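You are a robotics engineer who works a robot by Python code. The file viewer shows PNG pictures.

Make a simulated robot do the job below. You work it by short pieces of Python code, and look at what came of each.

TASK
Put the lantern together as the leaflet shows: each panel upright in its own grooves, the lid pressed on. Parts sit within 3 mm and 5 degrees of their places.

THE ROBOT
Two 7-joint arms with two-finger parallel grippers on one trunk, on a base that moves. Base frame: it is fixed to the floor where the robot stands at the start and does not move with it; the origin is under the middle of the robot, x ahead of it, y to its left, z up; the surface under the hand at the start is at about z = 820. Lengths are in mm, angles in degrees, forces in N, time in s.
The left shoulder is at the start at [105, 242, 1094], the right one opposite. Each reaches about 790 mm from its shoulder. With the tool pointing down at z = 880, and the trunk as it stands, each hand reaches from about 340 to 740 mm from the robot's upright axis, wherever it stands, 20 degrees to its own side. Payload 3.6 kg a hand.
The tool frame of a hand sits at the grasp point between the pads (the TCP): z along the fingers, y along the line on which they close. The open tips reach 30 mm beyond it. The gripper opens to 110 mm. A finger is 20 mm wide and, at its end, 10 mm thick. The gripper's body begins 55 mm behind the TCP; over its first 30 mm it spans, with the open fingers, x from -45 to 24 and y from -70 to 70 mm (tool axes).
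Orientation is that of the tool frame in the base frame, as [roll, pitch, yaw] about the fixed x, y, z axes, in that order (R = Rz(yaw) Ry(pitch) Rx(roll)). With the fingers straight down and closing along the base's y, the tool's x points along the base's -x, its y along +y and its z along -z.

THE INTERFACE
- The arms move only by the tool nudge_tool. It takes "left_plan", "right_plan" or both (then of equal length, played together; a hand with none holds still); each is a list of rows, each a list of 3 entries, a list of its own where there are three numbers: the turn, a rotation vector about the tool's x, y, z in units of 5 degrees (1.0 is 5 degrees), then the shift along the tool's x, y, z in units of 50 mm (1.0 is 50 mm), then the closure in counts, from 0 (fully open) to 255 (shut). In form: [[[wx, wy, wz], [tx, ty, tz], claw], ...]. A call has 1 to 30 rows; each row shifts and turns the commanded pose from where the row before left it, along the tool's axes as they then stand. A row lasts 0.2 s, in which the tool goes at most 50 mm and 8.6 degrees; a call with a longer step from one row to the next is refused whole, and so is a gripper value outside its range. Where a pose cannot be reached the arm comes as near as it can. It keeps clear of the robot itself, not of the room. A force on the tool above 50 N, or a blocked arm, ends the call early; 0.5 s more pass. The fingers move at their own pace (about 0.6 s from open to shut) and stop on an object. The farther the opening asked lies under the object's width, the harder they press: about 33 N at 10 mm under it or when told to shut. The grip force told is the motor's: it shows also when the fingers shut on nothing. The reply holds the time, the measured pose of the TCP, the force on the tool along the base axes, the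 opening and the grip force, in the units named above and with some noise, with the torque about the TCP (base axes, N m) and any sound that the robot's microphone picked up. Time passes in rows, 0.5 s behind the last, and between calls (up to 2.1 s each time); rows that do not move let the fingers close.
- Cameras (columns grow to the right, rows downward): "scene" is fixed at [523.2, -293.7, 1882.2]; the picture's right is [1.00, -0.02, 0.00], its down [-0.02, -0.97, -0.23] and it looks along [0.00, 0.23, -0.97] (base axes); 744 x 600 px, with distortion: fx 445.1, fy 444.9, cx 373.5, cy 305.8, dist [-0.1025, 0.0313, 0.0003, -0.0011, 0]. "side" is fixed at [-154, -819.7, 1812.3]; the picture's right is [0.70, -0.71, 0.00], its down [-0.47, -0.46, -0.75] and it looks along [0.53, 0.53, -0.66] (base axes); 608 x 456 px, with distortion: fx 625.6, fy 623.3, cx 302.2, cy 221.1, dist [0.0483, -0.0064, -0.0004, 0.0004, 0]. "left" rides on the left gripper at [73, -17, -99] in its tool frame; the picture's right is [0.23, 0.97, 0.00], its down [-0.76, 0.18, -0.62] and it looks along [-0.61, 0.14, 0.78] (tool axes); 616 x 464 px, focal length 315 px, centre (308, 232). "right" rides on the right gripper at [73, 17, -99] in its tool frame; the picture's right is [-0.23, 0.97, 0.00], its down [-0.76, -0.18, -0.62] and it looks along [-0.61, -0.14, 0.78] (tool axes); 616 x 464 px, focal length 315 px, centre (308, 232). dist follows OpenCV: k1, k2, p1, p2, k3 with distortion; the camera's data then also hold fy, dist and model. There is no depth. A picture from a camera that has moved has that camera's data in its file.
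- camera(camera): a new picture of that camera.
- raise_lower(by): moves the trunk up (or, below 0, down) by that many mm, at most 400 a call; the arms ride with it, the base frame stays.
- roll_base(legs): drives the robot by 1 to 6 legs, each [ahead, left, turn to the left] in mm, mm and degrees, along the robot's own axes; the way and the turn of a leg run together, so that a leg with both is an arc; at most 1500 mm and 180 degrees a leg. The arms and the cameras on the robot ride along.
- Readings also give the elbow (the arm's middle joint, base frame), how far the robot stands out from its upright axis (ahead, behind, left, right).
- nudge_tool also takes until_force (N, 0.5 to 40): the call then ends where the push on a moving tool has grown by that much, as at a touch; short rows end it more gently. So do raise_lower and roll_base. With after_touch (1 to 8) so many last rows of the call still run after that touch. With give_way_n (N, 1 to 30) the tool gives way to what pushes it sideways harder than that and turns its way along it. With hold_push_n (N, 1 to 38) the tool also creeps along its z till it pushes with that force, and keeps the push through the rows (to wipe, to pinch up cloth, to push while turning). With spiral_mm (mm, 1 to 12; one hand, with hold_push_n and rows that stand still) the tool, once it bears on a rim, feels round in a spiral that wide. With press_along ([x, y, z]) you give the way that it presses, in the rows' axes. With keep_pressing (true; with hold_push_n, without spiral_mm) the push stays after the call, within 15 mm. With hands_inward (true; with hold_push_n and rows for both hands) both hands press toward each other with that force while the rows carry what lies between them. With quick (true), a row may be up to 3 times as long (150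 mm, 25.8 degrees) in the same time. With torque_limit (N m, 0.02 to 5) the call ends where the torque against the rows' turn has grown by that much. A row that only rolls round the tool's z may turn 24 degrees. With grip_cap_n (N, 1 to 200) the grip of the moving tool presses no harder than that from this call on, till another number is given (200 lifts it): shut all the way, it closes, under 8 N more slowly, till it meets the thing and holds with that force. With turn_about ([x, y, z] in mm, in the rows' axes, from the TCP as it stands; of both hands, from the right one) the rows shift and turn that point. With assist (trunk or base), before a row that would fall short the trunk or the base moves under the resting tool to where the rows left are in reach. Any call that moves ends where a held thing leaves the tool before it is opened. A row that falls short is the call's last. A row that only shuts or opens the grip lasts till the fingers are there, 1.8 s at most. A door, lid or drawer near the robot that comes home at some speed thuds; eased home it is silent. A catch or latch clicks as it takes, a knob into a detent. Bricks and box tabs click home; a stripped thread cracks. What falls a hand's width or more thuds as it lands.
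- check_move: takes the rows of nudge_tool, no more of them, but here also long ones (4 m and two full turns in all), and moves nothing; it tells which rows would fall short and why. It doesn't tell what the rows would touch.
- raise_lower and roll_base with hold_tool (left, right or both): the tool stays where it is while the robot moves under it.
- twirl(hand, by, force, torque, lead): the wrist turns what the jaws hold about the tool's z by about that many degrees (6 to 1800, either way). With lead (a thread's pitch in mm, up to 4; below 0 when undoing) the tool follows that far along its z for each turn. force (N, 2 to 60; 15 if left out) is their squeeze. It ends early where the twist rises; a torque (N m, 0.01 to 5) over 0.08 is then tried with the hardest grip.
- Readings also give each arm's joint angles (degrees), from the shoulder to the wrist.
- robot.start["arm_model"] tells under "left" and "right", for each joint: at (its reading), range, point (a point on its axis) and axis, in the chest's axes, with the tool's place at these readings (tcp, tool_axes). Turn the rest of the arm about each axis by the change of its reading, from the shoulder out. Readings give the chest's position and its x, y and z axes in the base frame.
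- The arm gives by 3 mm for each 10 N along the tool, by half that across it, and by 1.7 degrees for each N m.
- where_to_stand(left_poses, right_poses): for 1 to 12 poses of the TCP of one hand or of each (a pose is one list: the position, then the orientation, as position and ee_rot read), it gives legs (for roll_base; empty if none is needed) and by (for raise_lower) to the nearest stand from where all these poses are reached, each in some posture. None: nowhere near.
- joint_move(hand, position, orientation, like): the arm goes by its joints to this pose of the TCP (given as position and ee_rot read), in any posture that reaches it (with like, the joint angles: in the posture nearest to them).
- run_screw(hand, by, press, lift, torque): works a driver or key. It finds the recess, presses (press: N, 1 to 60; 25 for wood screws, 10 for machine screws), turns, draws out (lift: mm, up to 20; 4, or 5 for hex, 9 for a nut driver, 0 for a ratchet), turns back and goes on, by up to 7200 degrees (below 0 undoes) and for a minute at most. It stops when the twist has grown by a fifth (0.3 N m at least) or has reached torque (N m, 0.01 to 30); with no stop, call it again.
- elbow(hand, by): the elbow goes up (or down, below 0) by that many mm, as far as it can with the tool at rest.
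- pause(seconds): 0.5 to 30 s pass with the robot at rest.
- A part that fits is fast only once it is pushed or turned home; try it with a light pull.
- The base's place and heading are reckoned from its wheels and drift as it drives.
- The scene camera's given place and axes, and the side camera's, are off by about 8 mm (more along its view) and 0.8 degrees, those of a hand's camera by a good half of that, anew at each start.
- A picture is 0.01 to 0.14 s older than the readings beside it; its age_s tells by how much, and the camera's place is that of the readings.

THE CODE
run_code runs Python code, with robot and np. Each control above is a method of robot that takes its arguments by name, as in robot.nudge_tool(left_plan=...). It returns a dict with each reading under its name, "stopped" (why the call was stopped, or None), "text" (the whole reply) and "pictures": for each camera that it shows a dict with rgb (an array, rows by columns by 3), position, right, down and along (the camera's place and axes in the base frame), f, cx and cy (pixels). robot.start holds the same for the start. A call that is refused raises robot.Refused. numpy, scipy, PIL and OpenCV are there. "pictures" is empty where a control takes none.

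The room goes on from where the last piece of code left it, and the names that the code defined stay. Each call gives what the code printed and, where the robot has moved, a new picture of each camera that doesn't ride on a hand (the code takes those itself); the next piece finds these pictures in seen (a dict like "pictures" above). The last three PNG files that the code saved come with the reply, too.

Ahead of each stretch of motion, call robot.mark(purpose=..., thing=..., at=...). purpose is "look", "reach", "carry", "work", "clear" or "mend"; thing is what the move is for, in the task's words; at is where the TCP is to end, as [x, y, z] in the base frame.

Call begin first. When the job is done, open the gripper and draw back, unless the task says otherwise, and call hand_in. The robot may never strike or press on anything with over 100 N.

Request:
begin()

```text
The code runs in /workdir/runs/start0.
time: 0.0
left_position: [437.3, 303.4, 1087.8]
left_ee_rot: [180.0, 0.0, -179.9]
left_wrist_force: [-0.1, 0.2, 0.2]
left_ft_torque: [-0.02, 0.02, 0.0]
left_gripper_width: 109.9
left_finger_force: 0.1
left_joint angles: [138.6, 61.9, -97.2, 111.8, 163.9, -133.7, 101.8]
left_elbow: [246.7, 504.4, 1189.7]
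right_position: [397.9, -103.4, 1155.8]
right_ee_rot: [180.0, -0.1, 180.0]
right_wrist_force: [0.5, -0.3, 0.3]
right_ft_torque: [-0.03, 0.01, 0.01]
right_gripper_width: 110.2
right_finger_force: 0.0
right_joint angles: [145.9, 30.4, -92.0, 105.6, -91.5, 121.9, -144.4]
right_elbow: [315.0, -372.9, 1285.3]
trunk travel left (down, up): [-212.0, 551.0]
robot x, y, heading: [1.9, -2.4, 0.1]
stands out: [493.0, 274.0, 572.0, 433.0]
chest position: [85.5, 0.1, 1098.6]
chest axes: [[0.9712, 0.0, -0.2381], [0.0, 1.0, -0.0001], [0.2381, 0.0001, 0.9712]]
at 0 s; pictures: scene, side
```

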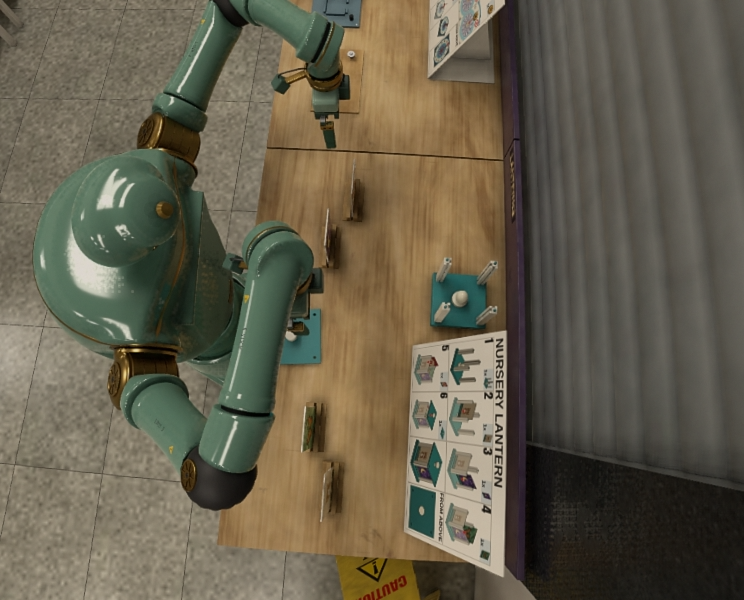

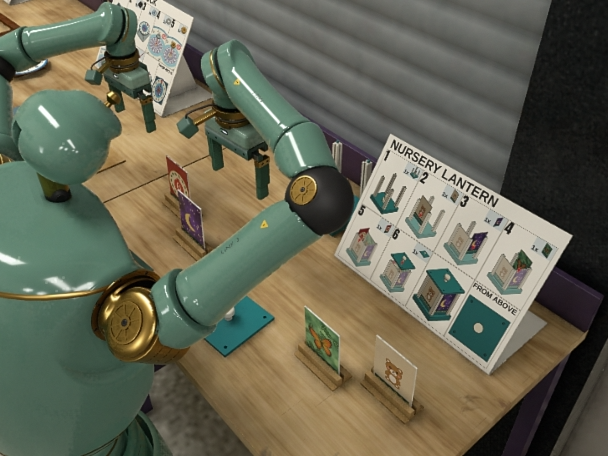

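```python
import cv2, json, os
from PIL import Image
print(os.getcwd())
print({k:(v if k not in('pictures','text') else '') for k,v in robot.start.items()})
P={}
for c in ['scene','side','left','right']:
    r=robot.camera(camera=c)
    P[c]=r['pictures'][c]
    print(c,{k:v for k,v in P[c].items() if k!='rgb'})
def save(name,rgb,box=None,s=1):
    im=Image.fromarray(np.asarray(rgb).astype(np.uint8))
    if box: im=im.crop(box)
    if s!=1: im=im.resize((int(im.width*s),int(im.height*s)),Image.BICUBIC)
    im.save(name)
save('a.png',P['side']['rgb'],(320,120,600,390),4)
save('b.png',P['left']['rgb'],None,2)
save('c.png',P['right']['rgb'],None,2)
```

```text
/workdir/runs/start0
{'stopped': None, 'text': '', 'time': 0.0, 'left_position': [437.3, 303.4, 1087.8], 'left_ee_rot': [180.0, 0.0, -179.9], 'left_wrist_force': [-0.1, 0.2, 0.2], 'left_ft_torque': [-0.02, 0.02, 0.0], 'left_gripper_width': 109.9, 'left_finger_force': 0.1, 'left_joint angles': [138.6, 61.9, -97.2, 111.8, 163.9, -133.7, 101.8], 'left_elbow': [246.7, 504.4, 1189.7], 'right_position': [397.9, -103.4, 1155.8], 'right_ee_rot': [180.0, -0.1, 180.0], 'right_wrist_force': [0.5, -0.3, 0.3], 'right_ft_torque': [-0.03, 0.01, 0.01], 'right_gripper_width': 110.2, 'right_finger_force': 0.0, 'right_joint angles': [145.9, 30.4, -92.0, 105.6, -91.5, 121.9, -144.4], 'right_elbow': [315.0, -372.9, 1285.3], 'trunk travel left (down, up)': [-212.0, 551.0], 'robot x, y, heading': [1.9, -2.4, 0.1], 'stands out': [493.0, 274.0, 572.0, 433.0], 'chest position': [85.5, 0.1, 1098.6], 'chest axes': [[0.9712, 0.0, -0.2381], [0.0, 1.0, -0.0001], [0.2381, 0.0001, 0.9712]], 'pictures': '', 'arm_model': {'left': {'at': [138.61, 61.87, -97.24, 111.76, 163.86, -133.75, 101.77], 'range': [[-66.0, 170.0], [-23.0, 147.0], [-147.0, 147.0],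 [2.0, 144.0], [-164.0, 164.0], [-164.0, 164.0], [-172.0, 172.0]], 'point': [[19.3, 173.6, 0.2], [19.3, 241.6, 0.2], [48.5, 324.1, 33.3], [136.1, 503.1, 127.3], [198.8, 451.8, 180.1], [298.5, 302.7, 258.7], [311.6, 302.7, 205.3]], 'axis': [[0.0, -1.0, -0.0001], [-0.7506, -0.0001, 0.6608], [-0.3116, -0.8818, -0.354], [0.6712, 0.0595, -0.7389], [-0.5093, 0.7613, -0.4012], [-0.9426, 0.1759, 0.2837], [-0.2383, 0.0, 0.9712]], 'slides': [False, False, False, False, False, False, False], 'tcp': [343.8, 302.7, 74.1], 'tool_axes': [[-0.9712, -0.0008, -0.2383], [-0.0008, 1.0, -0.0002], [0.2383, 0.0, -0.9712]]}, 'right': {'at': [145.94, 30.36, -92.01, 105.56, -91.5, 121.92, -144.38], 'range': [[-66.0, 170.0], [-23.0, 147.0], [-147.0, 147.0], [2.0, 144.0], [-164.0, 164.0], [-164.0, 164.0], [-172.0, 172.0]], 'point': [[19.3, -173.8, 0.1], [19.3, -241.8, 0.1], [64.5, -289.1, 67.1], [179.0, -374.4, 234.9], [210.8, -292.8, 275.8], [244.2, -103.5, 313.6], [257.3, -103.5, 260.1]], 'axis': [[0.0, -1.0, -0.0001], [0.8288, 0.0001, -0.5595], [0.4828, -0.5055, 0.7151], [-0.8184, 0.0302, 0.5739], [0.1708, 0.9663, 0.1926], [-0.3711, 0.7039, -0.6056], [0.2379, 0.0002, -0.9713]], 'slides': [False, False, False, False, False, False, False], 'tcp': [289.4, -103.5, 129.0], 'tool_axes': [[-0.9713, -0.0002, -0.2379], [-0.0002, 1.0, 0.0002], [0.2379, 0.0002, -0.9713]]}}}
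scene {'position': array([ 523.2, -293.7, 1882.2]), 'right': array([ 0.9998, -0.0212,  0.    ]), 'down': array([-0.0207, -0.9739, -0.226 ]), 'along': array([ 0.0048,  0.226 , -0.9741]), 'f': 445.1, 'cx': 373.5, 'cy': 305.8, 'fy': 444.9, 'dist': array([-0.1025,  0.0313,  0.0003, -0.0011,  0.    ]), 'model': 'radial', 'age_s': 0.079}
side {'position': array([-154. , -819.7, 1812.3]), 'right': array([ 0.7041, -0.7101,  0.    ]), 'down': array([-0.4678, -0.4638, -0.7523]), 'along': array([ 0.5343,  0.5297, -0.6588]), 'f': 625.6, 'cx': 302.2, 'cy': 221.1, 'fy': 623.3, 'dist': array([ 0.0483, -0.0064, -0.0004,  0.0004,  0.    ]), 'model': 'radial', 'age_s': 0.095}
left {'position': array([ 363.9,  286.5, 1186. ]), 'right': array([-0.2281,  0.9737, -0.0012]), 'down': array([0.7615, 0.1791, 0.623 ]), 'along': array([ 0.6068,  0.1411, -0.7822]), 'f': 314.7, 'cx': 308.0, 'cy': 232.0, 'age_s': 0.082}
right {'position': array([ 326.1,  -85.4, 1252. ]), 'right': array([ 2.274e-01,  9.738e-01, -6.000e-04]), 'down': array([ 0.7619, -0.1775,  0.6228]), 'along': array([ 0.6064, -0.1422, -0.7824]), 'f': 314.7, 'cx': 308.0, 'cy': 232.0, 'age_s': 0.099}
at 0 s; pictures: a.png, b.png, c.png
```

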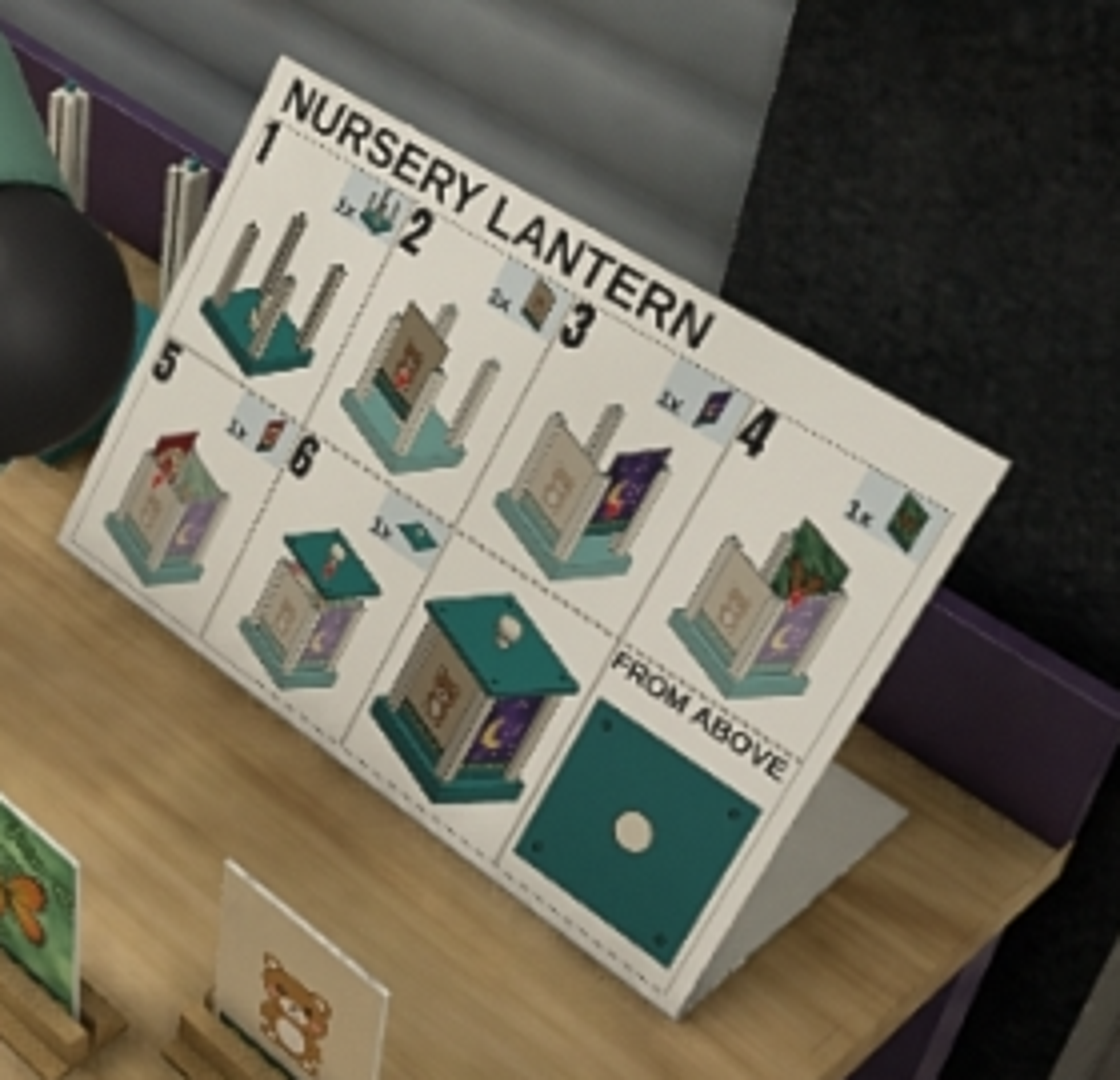

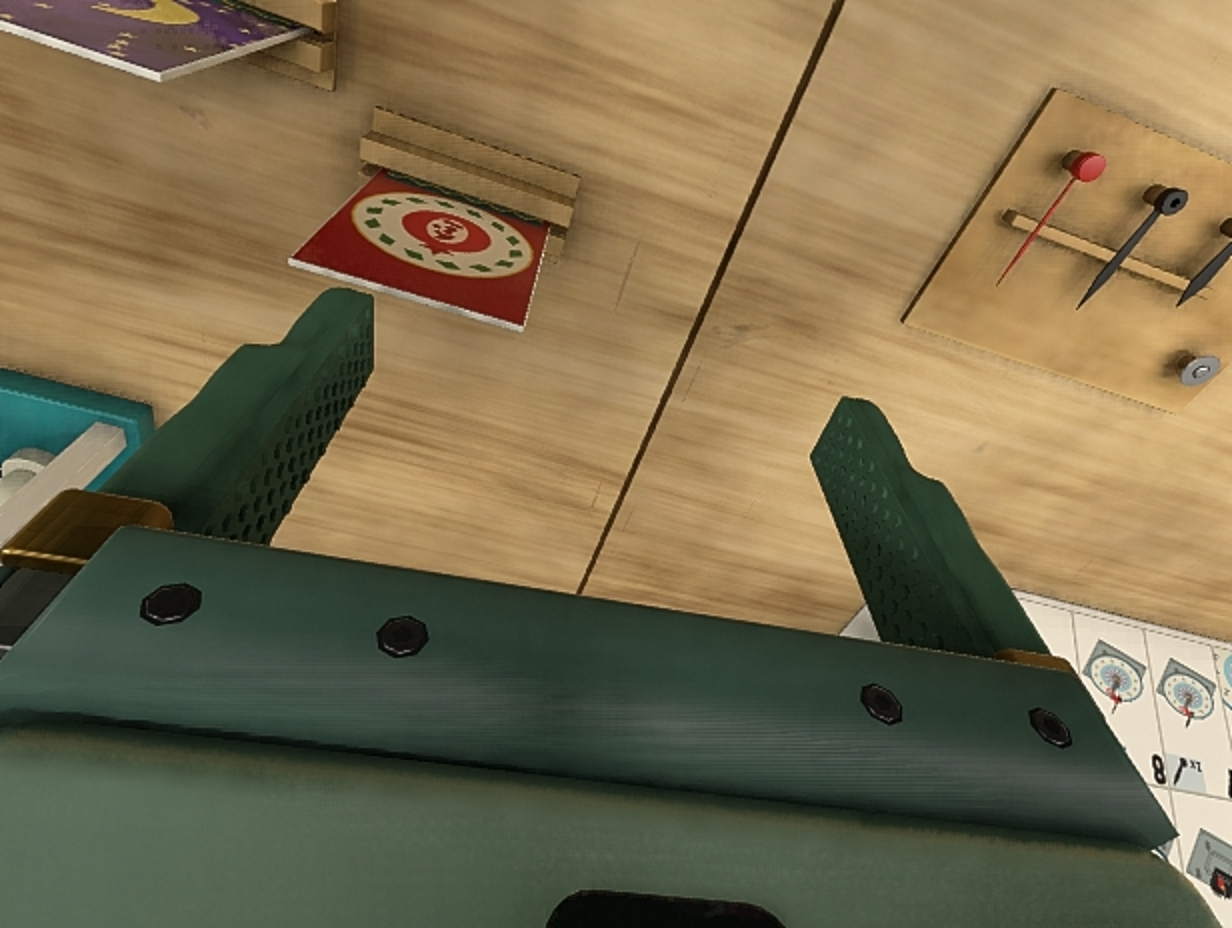

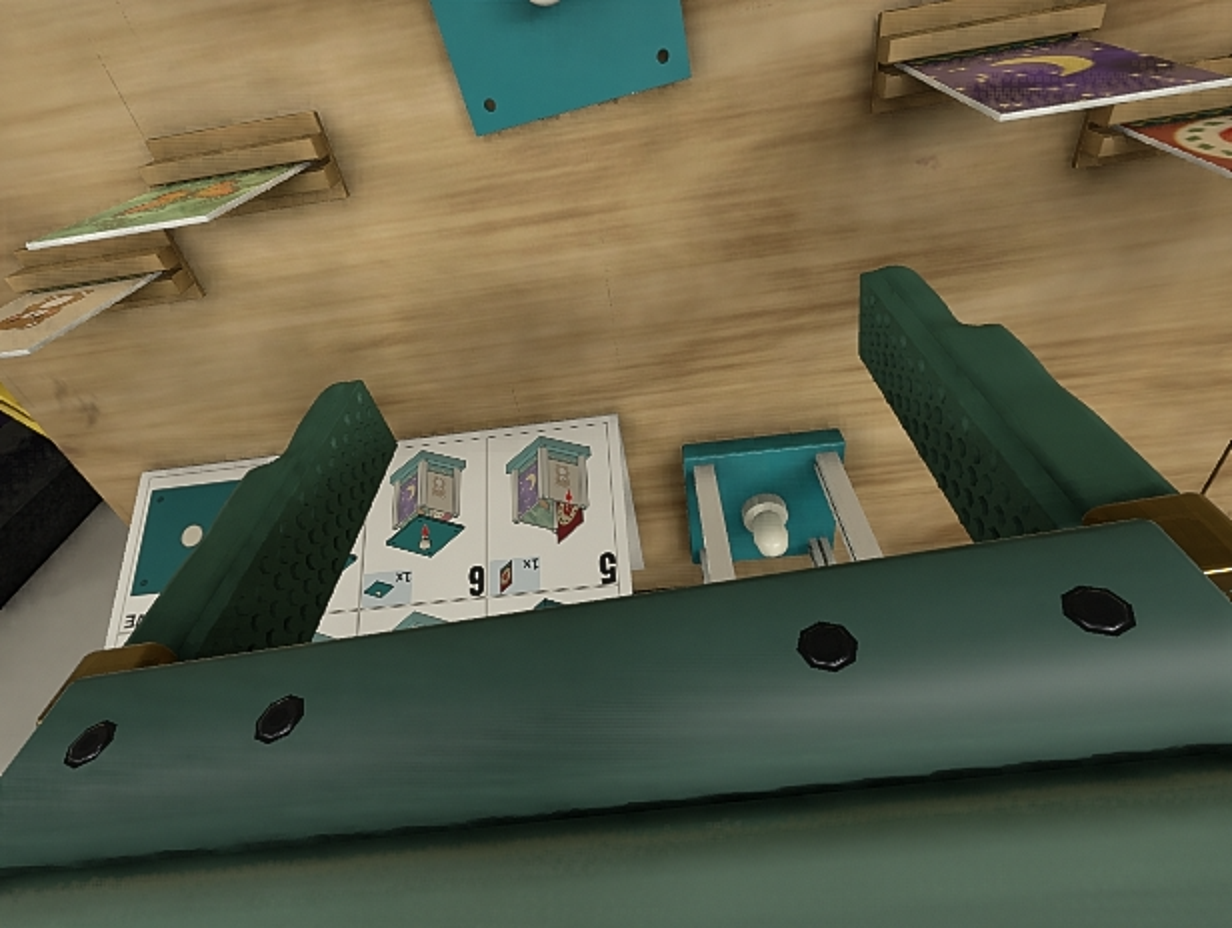

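```python
def grab(c,n=6):
    acc=None
    for i in range(n):
        p=robot.camera(camera=c)['pictures'][c]
        a=np.asarray(p['rgb']).astype(np.float32)
        if acc is None: acc=a; pos=[p['position']];ax=[[p['right'],p['down'],p['along']]]
        else: acc=acc+a; pos.append(p['position']);ax.append([p['right'],p['down'],p['along']])
    p=dict(p); p['rgb']=np.clip(acc/n,0,255)
    p['position']=np.mean(pos,0); m=np.mean(ax,0); p['right'],p['down'],p['along']=m
    return p
for c in P: P[c]=grab(c,8)
r=robot.camera(camera='scene'); print(r['time'])
save('a.png',P['scene']['rgb'],(395,240,525,590),5)
im=Image.open('a.png').rotate(90,expand=True); im.save('a.png')
save('b.png',P['scene']['rgb'],(410,240,520,345),10)
save('c.png',P['right']['rgb'],(180,190,460,320),6)
```

```text
Traceback (most recent call last):
  File "code2", line 13, in <module>
    r=robot.camera(camera='scene'); print(r['time'])
                                          ~^^^^^^^^
KeyError: 'time'
at 0 s; pictures: none, as the robot has not moved
```

```python
print(r.keys(), r['text'])
save('a.png',P['scene']['rgb'],(395,240,525,590),5)
im=Image.open('a.png').rotate(90,expand=True); im.save('a.png')
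save('b.png',P['scene']['rgb'],(410,240,520,345),10)
save('c.png',P['right']['rgb'],(180,190,460,320),6)
```

```text
dict_keys(['stopped', 'text', 'taken', 'pictures']) taken
at 0 s; pictures: a.png, b.png, c.png
```

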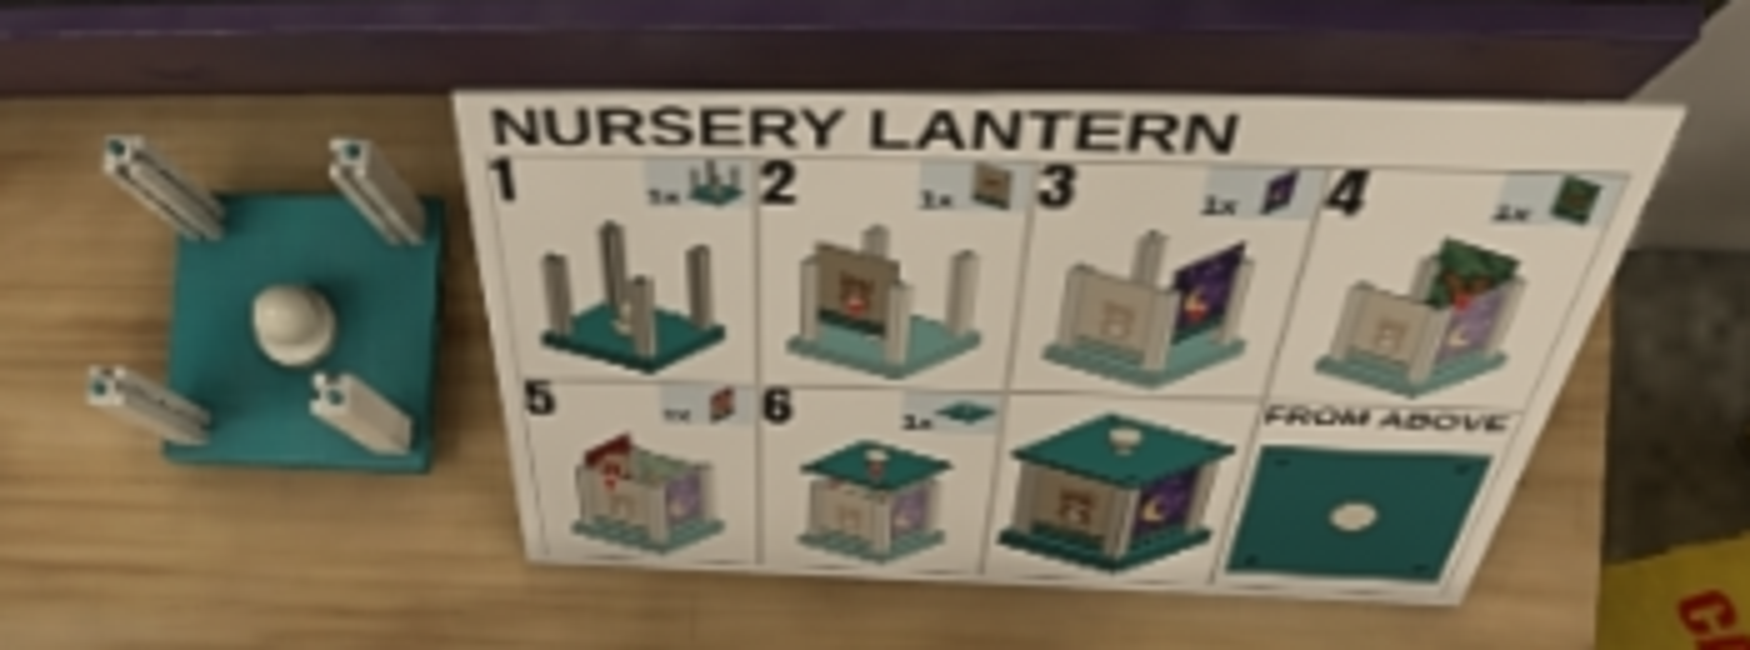

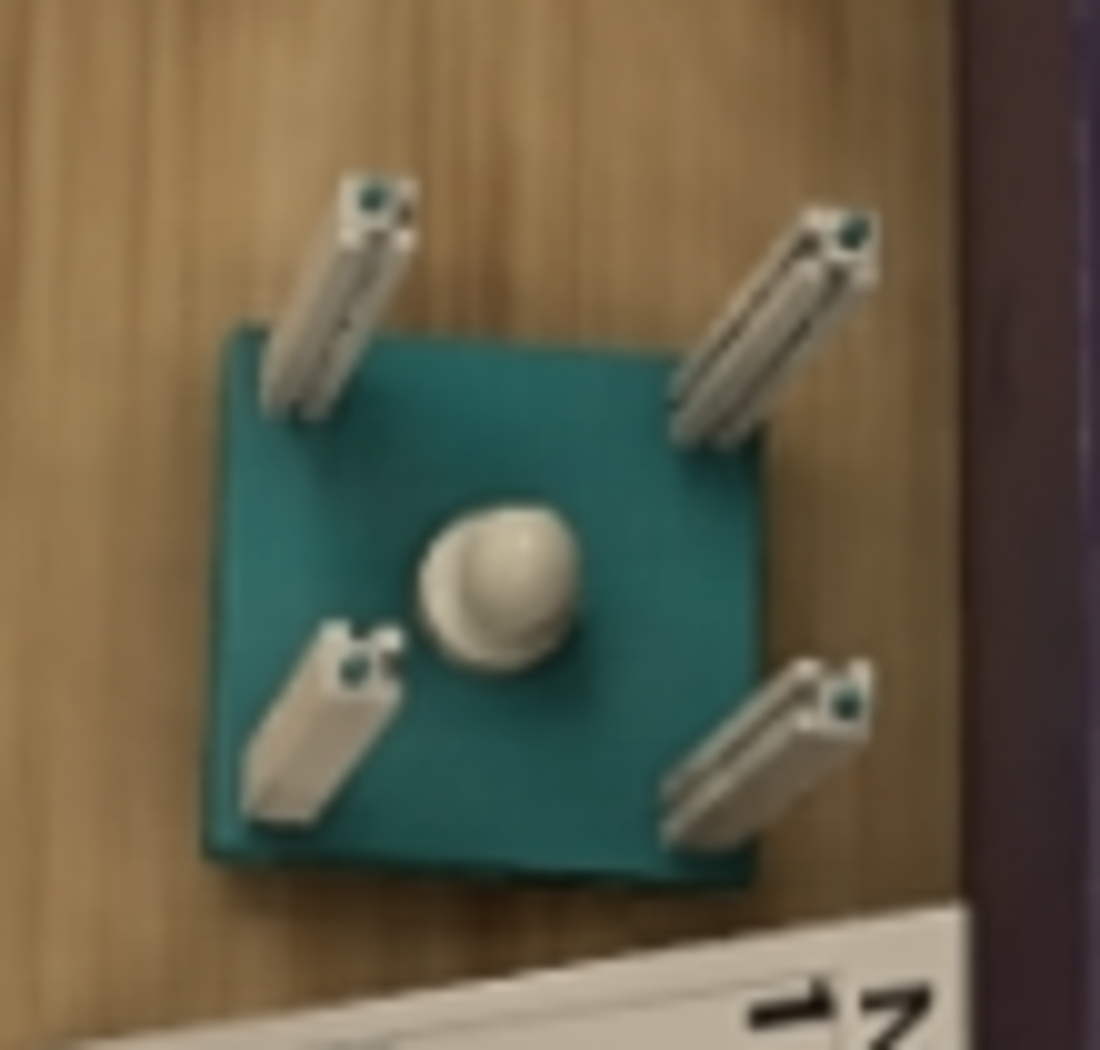

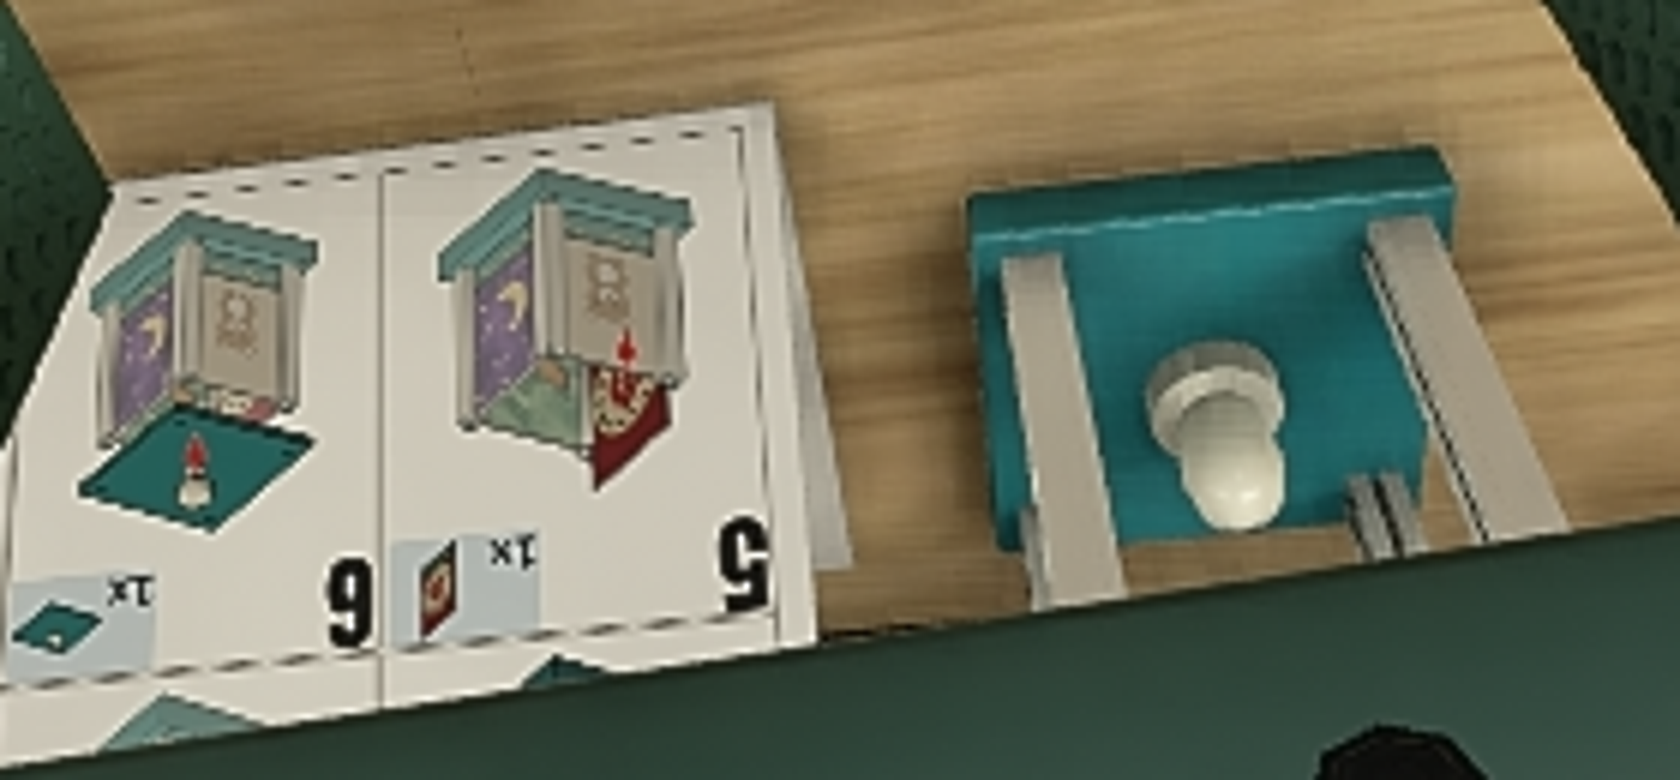

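```python
from scipy.spatial.transform import Rotation as Rot
from scipy.optimize import least_squares
def Rcam(p):
    M=np.array([p['right'],p['down'],p['along']],float).T
    u,s,vt=np.linalg.svd(M); return u@vt
def Kd(p):
    K=np.array([[p['f'],0,p['cx']],[0,p.get('fy',p['f']),p['cy']],[0,0,1.]])
    return K,np.array(p.get('dist',np.zeros(5)),float)
def ray(p,uv):
    K,d=Kd(p)
    x=cv2.undistortPoints(np.array([[uv]],float),K,d)[0,0]
    v=Rcam(p)@np.array([x[0],x[1],1]); return np.array(p['position'],float),v/np.linalg.norm(v)
def proj(p,X):
    X=np.atleast_2d(np.array(X,float)); K,d=Kd(p)
    Xc=(X-p['position'])@Rcam(p)
    return cv2.projectPoints(Xc,np.zeros(3),np.zeros(3),K,d)[0][:,0]
def onz(p,uv,z):
    o,v=ray(p,uv); return o+v*(z-o[2])/v[2]
def tri(obs):
    A=np.zeros((3,3));b=np.zeros(3);rs=[ray(p,uv) for p,uv in obs]
    for o,v in rs:
        M=np.eye(3)-np.outer(v,v);A+=M;b+=M@o
    X=np.linalg.solve(A,b)
    return X,[float(np.linalg.norm(np.cross(X-o,v))) for o,v in rs]
def zoom(name,rgb,box,s,pts=None,grid=10,gamma=1.0,lines=None):
    x0,y0,x1,y1=box
    a=np.asarray(rgb,np.float32)[y0:y1,x0:x1]
    a=cv2.resize(a,None,fx=s,fy=s,interpolation=cv2.INTER_CUBIC)
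    a=np.ascontiguousarray((255*(np.clip(a,0,255)/255)**gamma).astype(np.uint8))
    f=lambda u,v:(int(round((u-x0+.5)*s-.5)),int(round((v-y0+.5)*s-.5)))
    if grid:
        for u in range((x0//grid+1)*grid,x1,grid):
            q=f(u,y0)[0]; cv2.line(a,(q,0),(q,8),(255,255,0),1); cv2.putText(a,str(u),(q-12,20),0,.38,(255,255,0),1)
        for v in range((y0//grid+1)*grid,y1,grid):
            q=f(x0,v)[1]; cv2.line(a,(0,q),(8,q),(255,255,0),1); cv2.putText(a,str(v),(10,q+4),0,.38,(255,255,0),1)
    if lines is not None:
        for p0,p1 in lines: cv2.line(a,f(*p0),f(*p1),(255,0,255),1,cv2.LINE_AA)
    if pts is not None:
        for u,v in pts: cv2.drawMarker(a,f(u,v),(255,0,0),cv2.MARKER_CROSS,9,1)
    if name: Image.fromarray(a).save(name)
    return a
P0=dict(P)
zoom('a.png',P['side']['rgb'],(190,285,440,430),6)
zoom('b.png',P['scene']['rgb'],(265,295,365,535),5)
a=zoom(None,P['side']['rgb'],(150,145,230,265),8); b=zoom(None,P['scene']['rgb'],(305,155,385,275),8)
Image.fromarray(np.hstack([a,b])).save('c.png')
for uv in [(447.3,259.5),(495.2,262.8),(494.5,310.2),(445.3,306.6)]:
    print(onz(P['scene'],uv,955).round(1))
for uv in [(433,272.5),(486.5,276),(485,327),(430.5,324.5)]:
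    print(onz(P['scene'],uv,838).round(1))
```

```text
[692.4  22.6 955. ]
[798.6  13.2 955. ]
[787.9 -93.8 955. ]
[681.7 -83.6 955. ]
[676.4  29.5 838. ]
[808.6  18.1 838. ]
[ 794.7 -109.3  838. ]
[ 663.6 -100.2  838. ]
at 0 s; pictures: a.png, b.png, c.png
```

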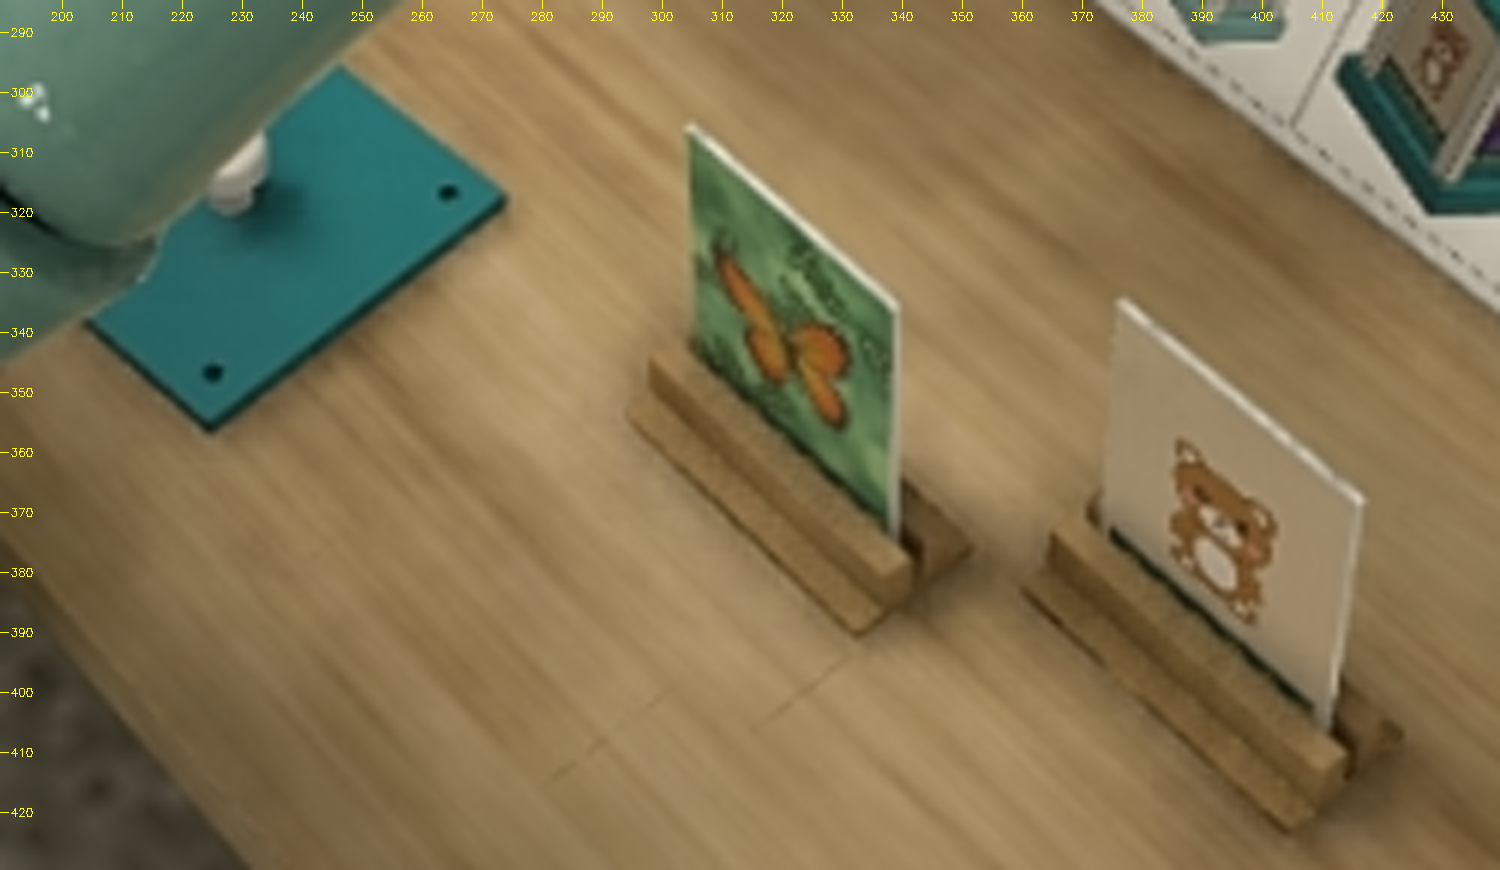

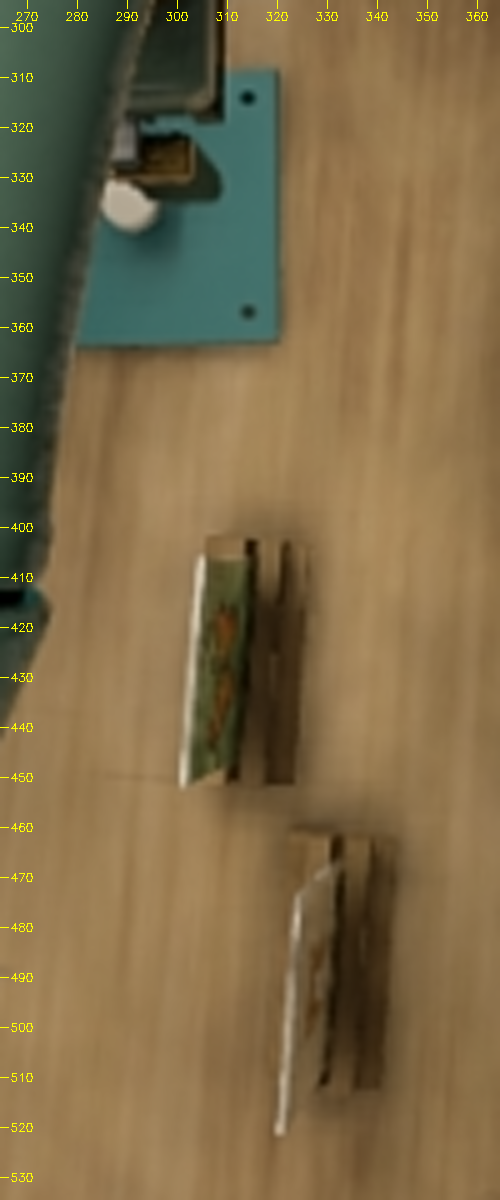

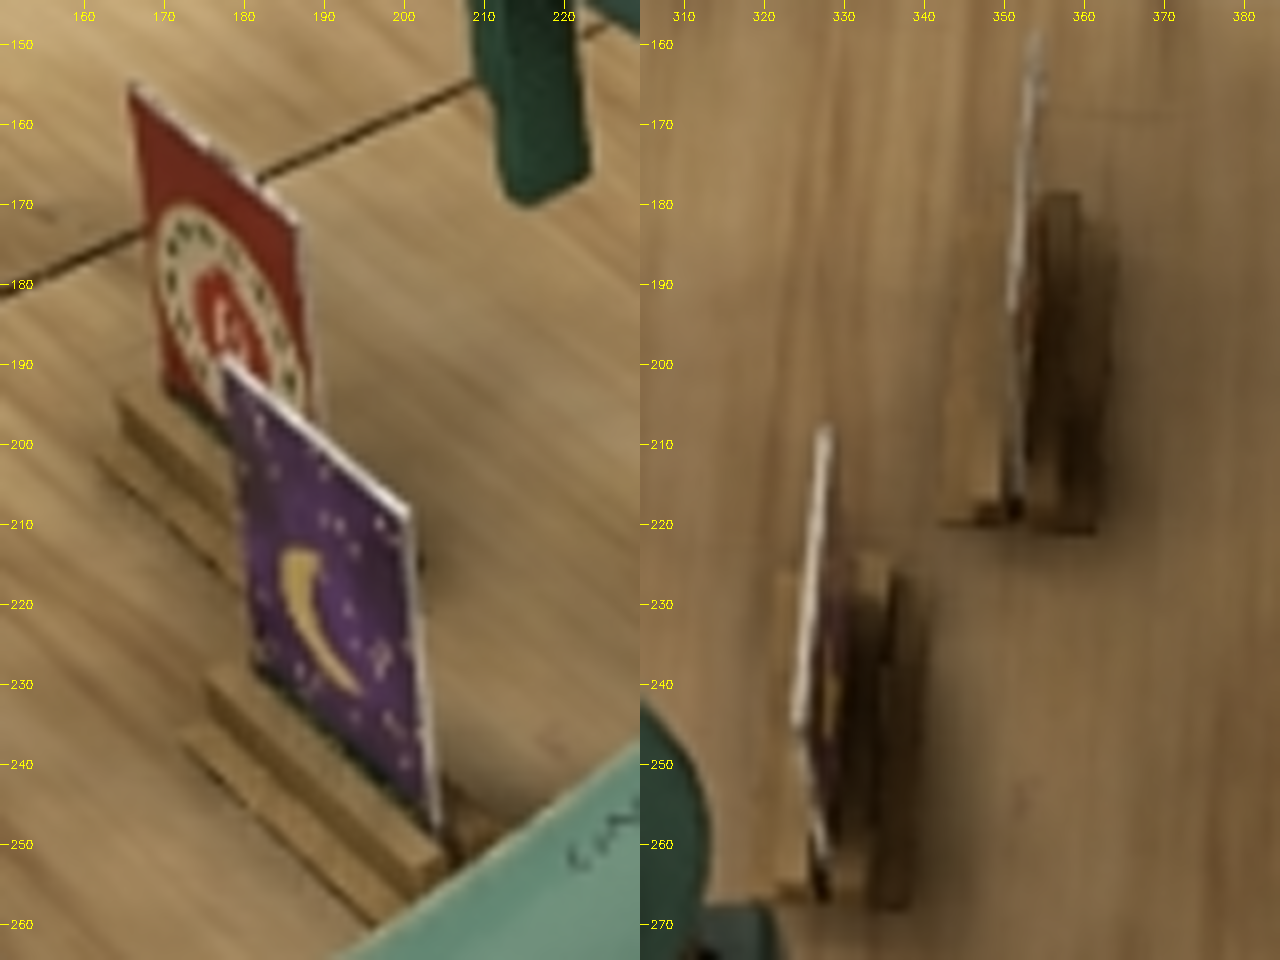

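```python
zoom('a.png',P['right']['rgb'],(0,40,200,190),8)
zoom('b.png',P['right']['rgb'],(200,0,616,100),4)
zoom('c.png',P['left']['rgb'],(0,0,310,290),4)
```

```text
at 0 s; pictures: a.png, b.png, c.png
```

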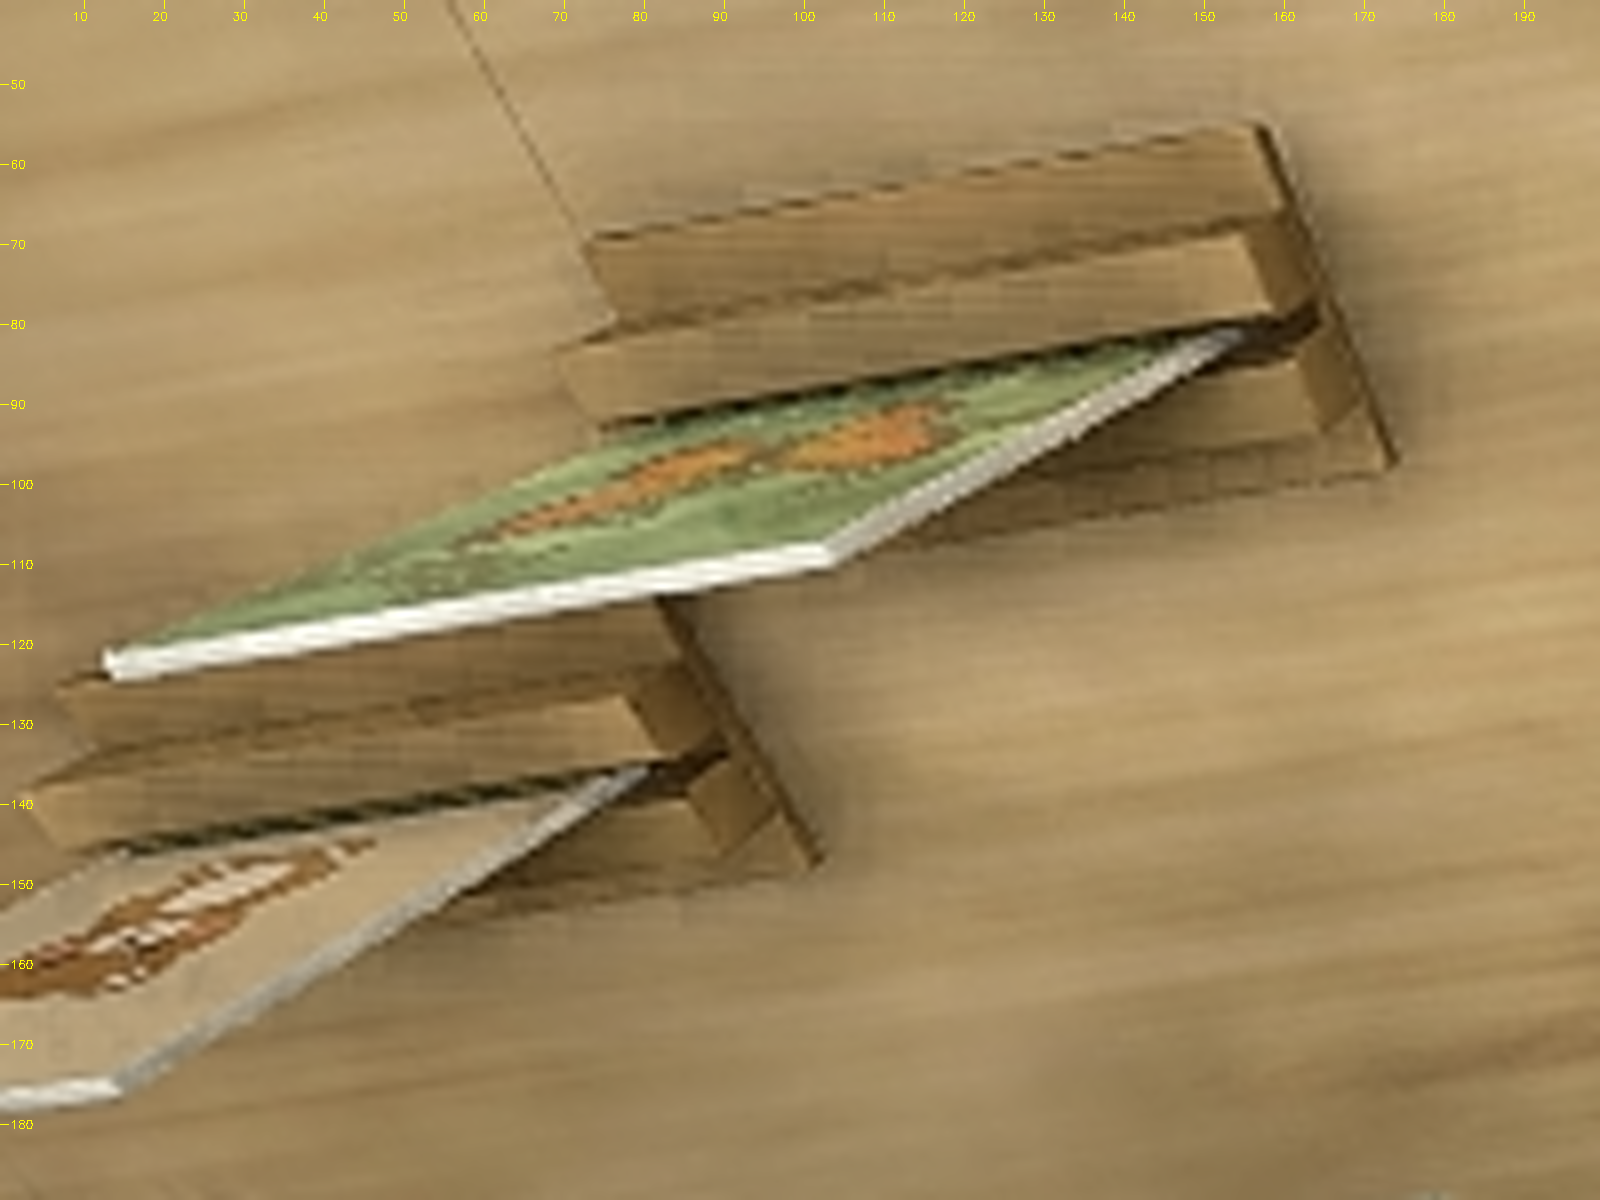

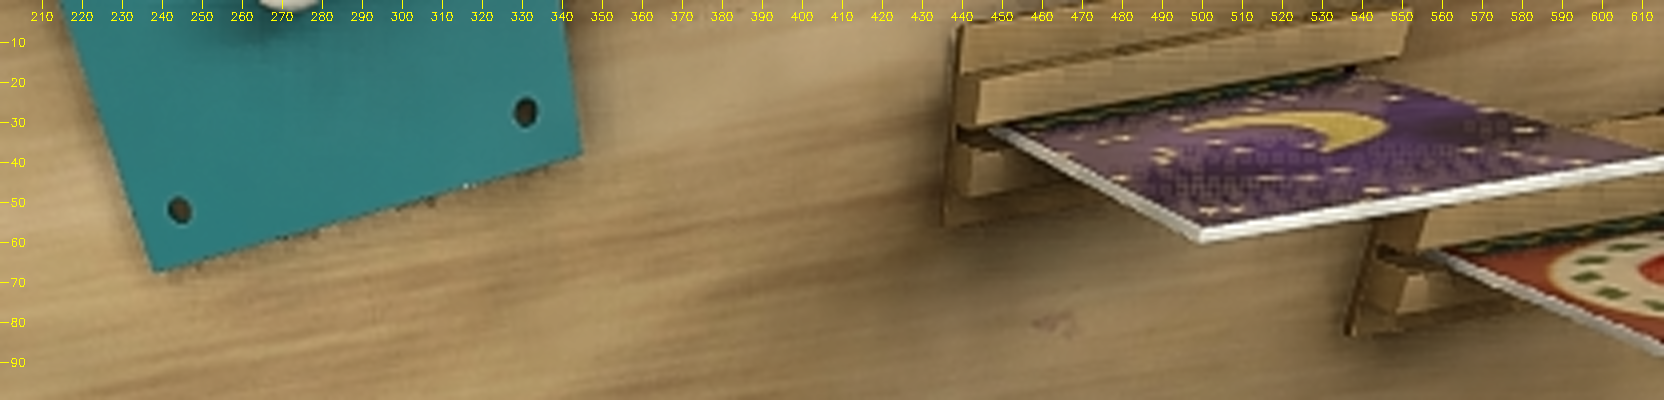

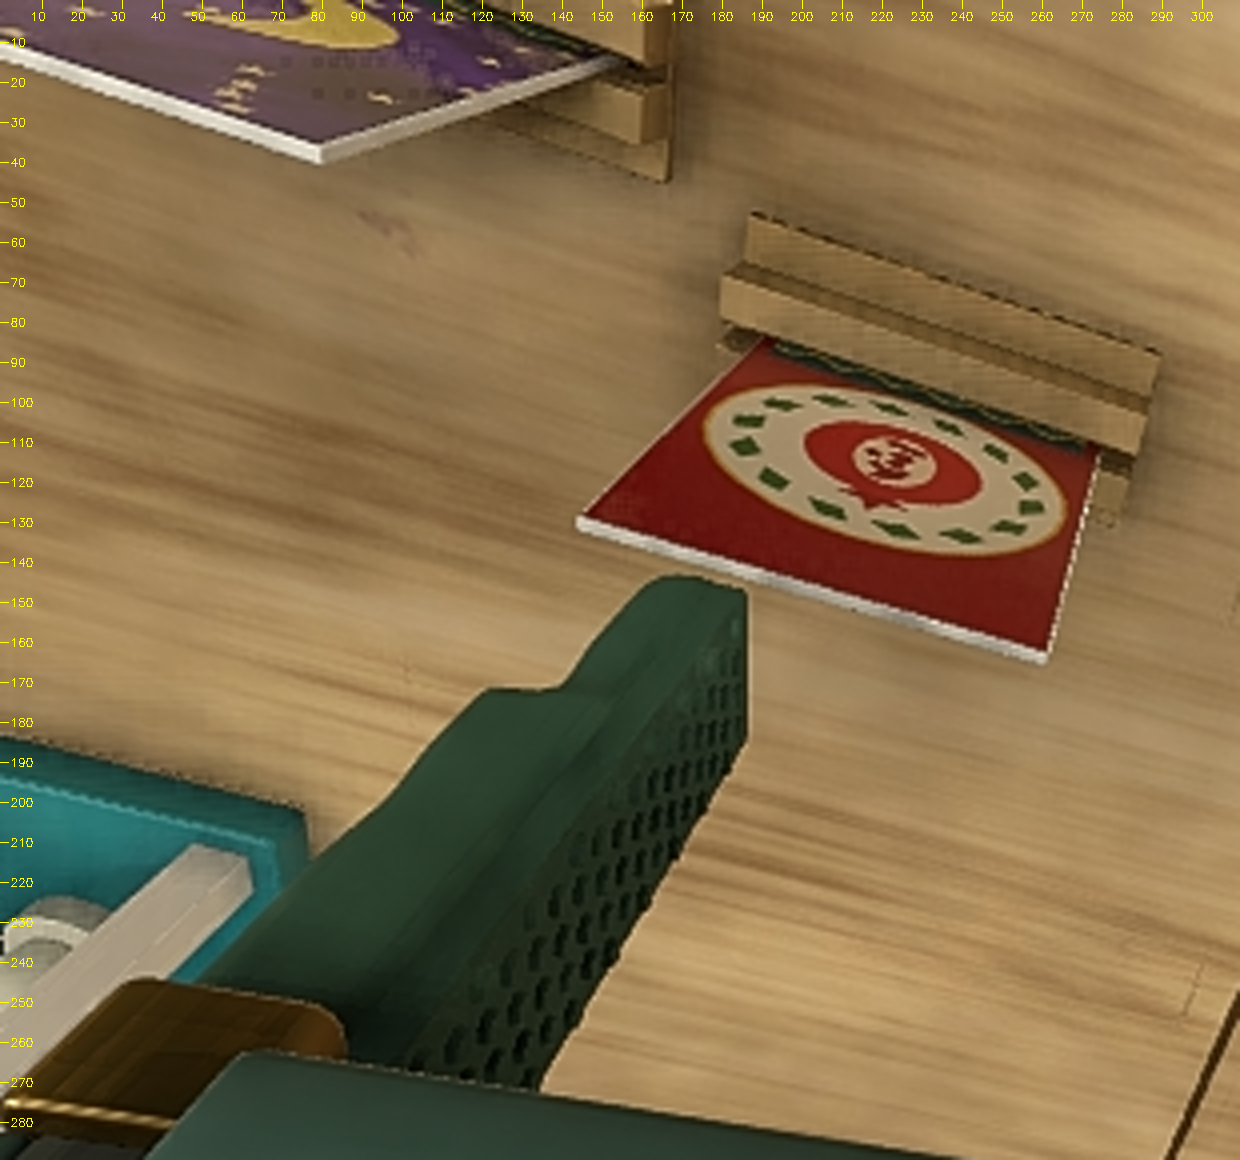

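```python
zoom('a.png',P['side']['rgb'],(315,130,395,250),9,grid=5)
zoom('b.png',P['right']['rgb'],(325,200,455,305),10,grid=5)
zoom('c.png',P['scene']['rgb'],(420,248,510,335),12,grid=5)
```

```text
at 0 s; pictures: a.png, b.png, c.png
```

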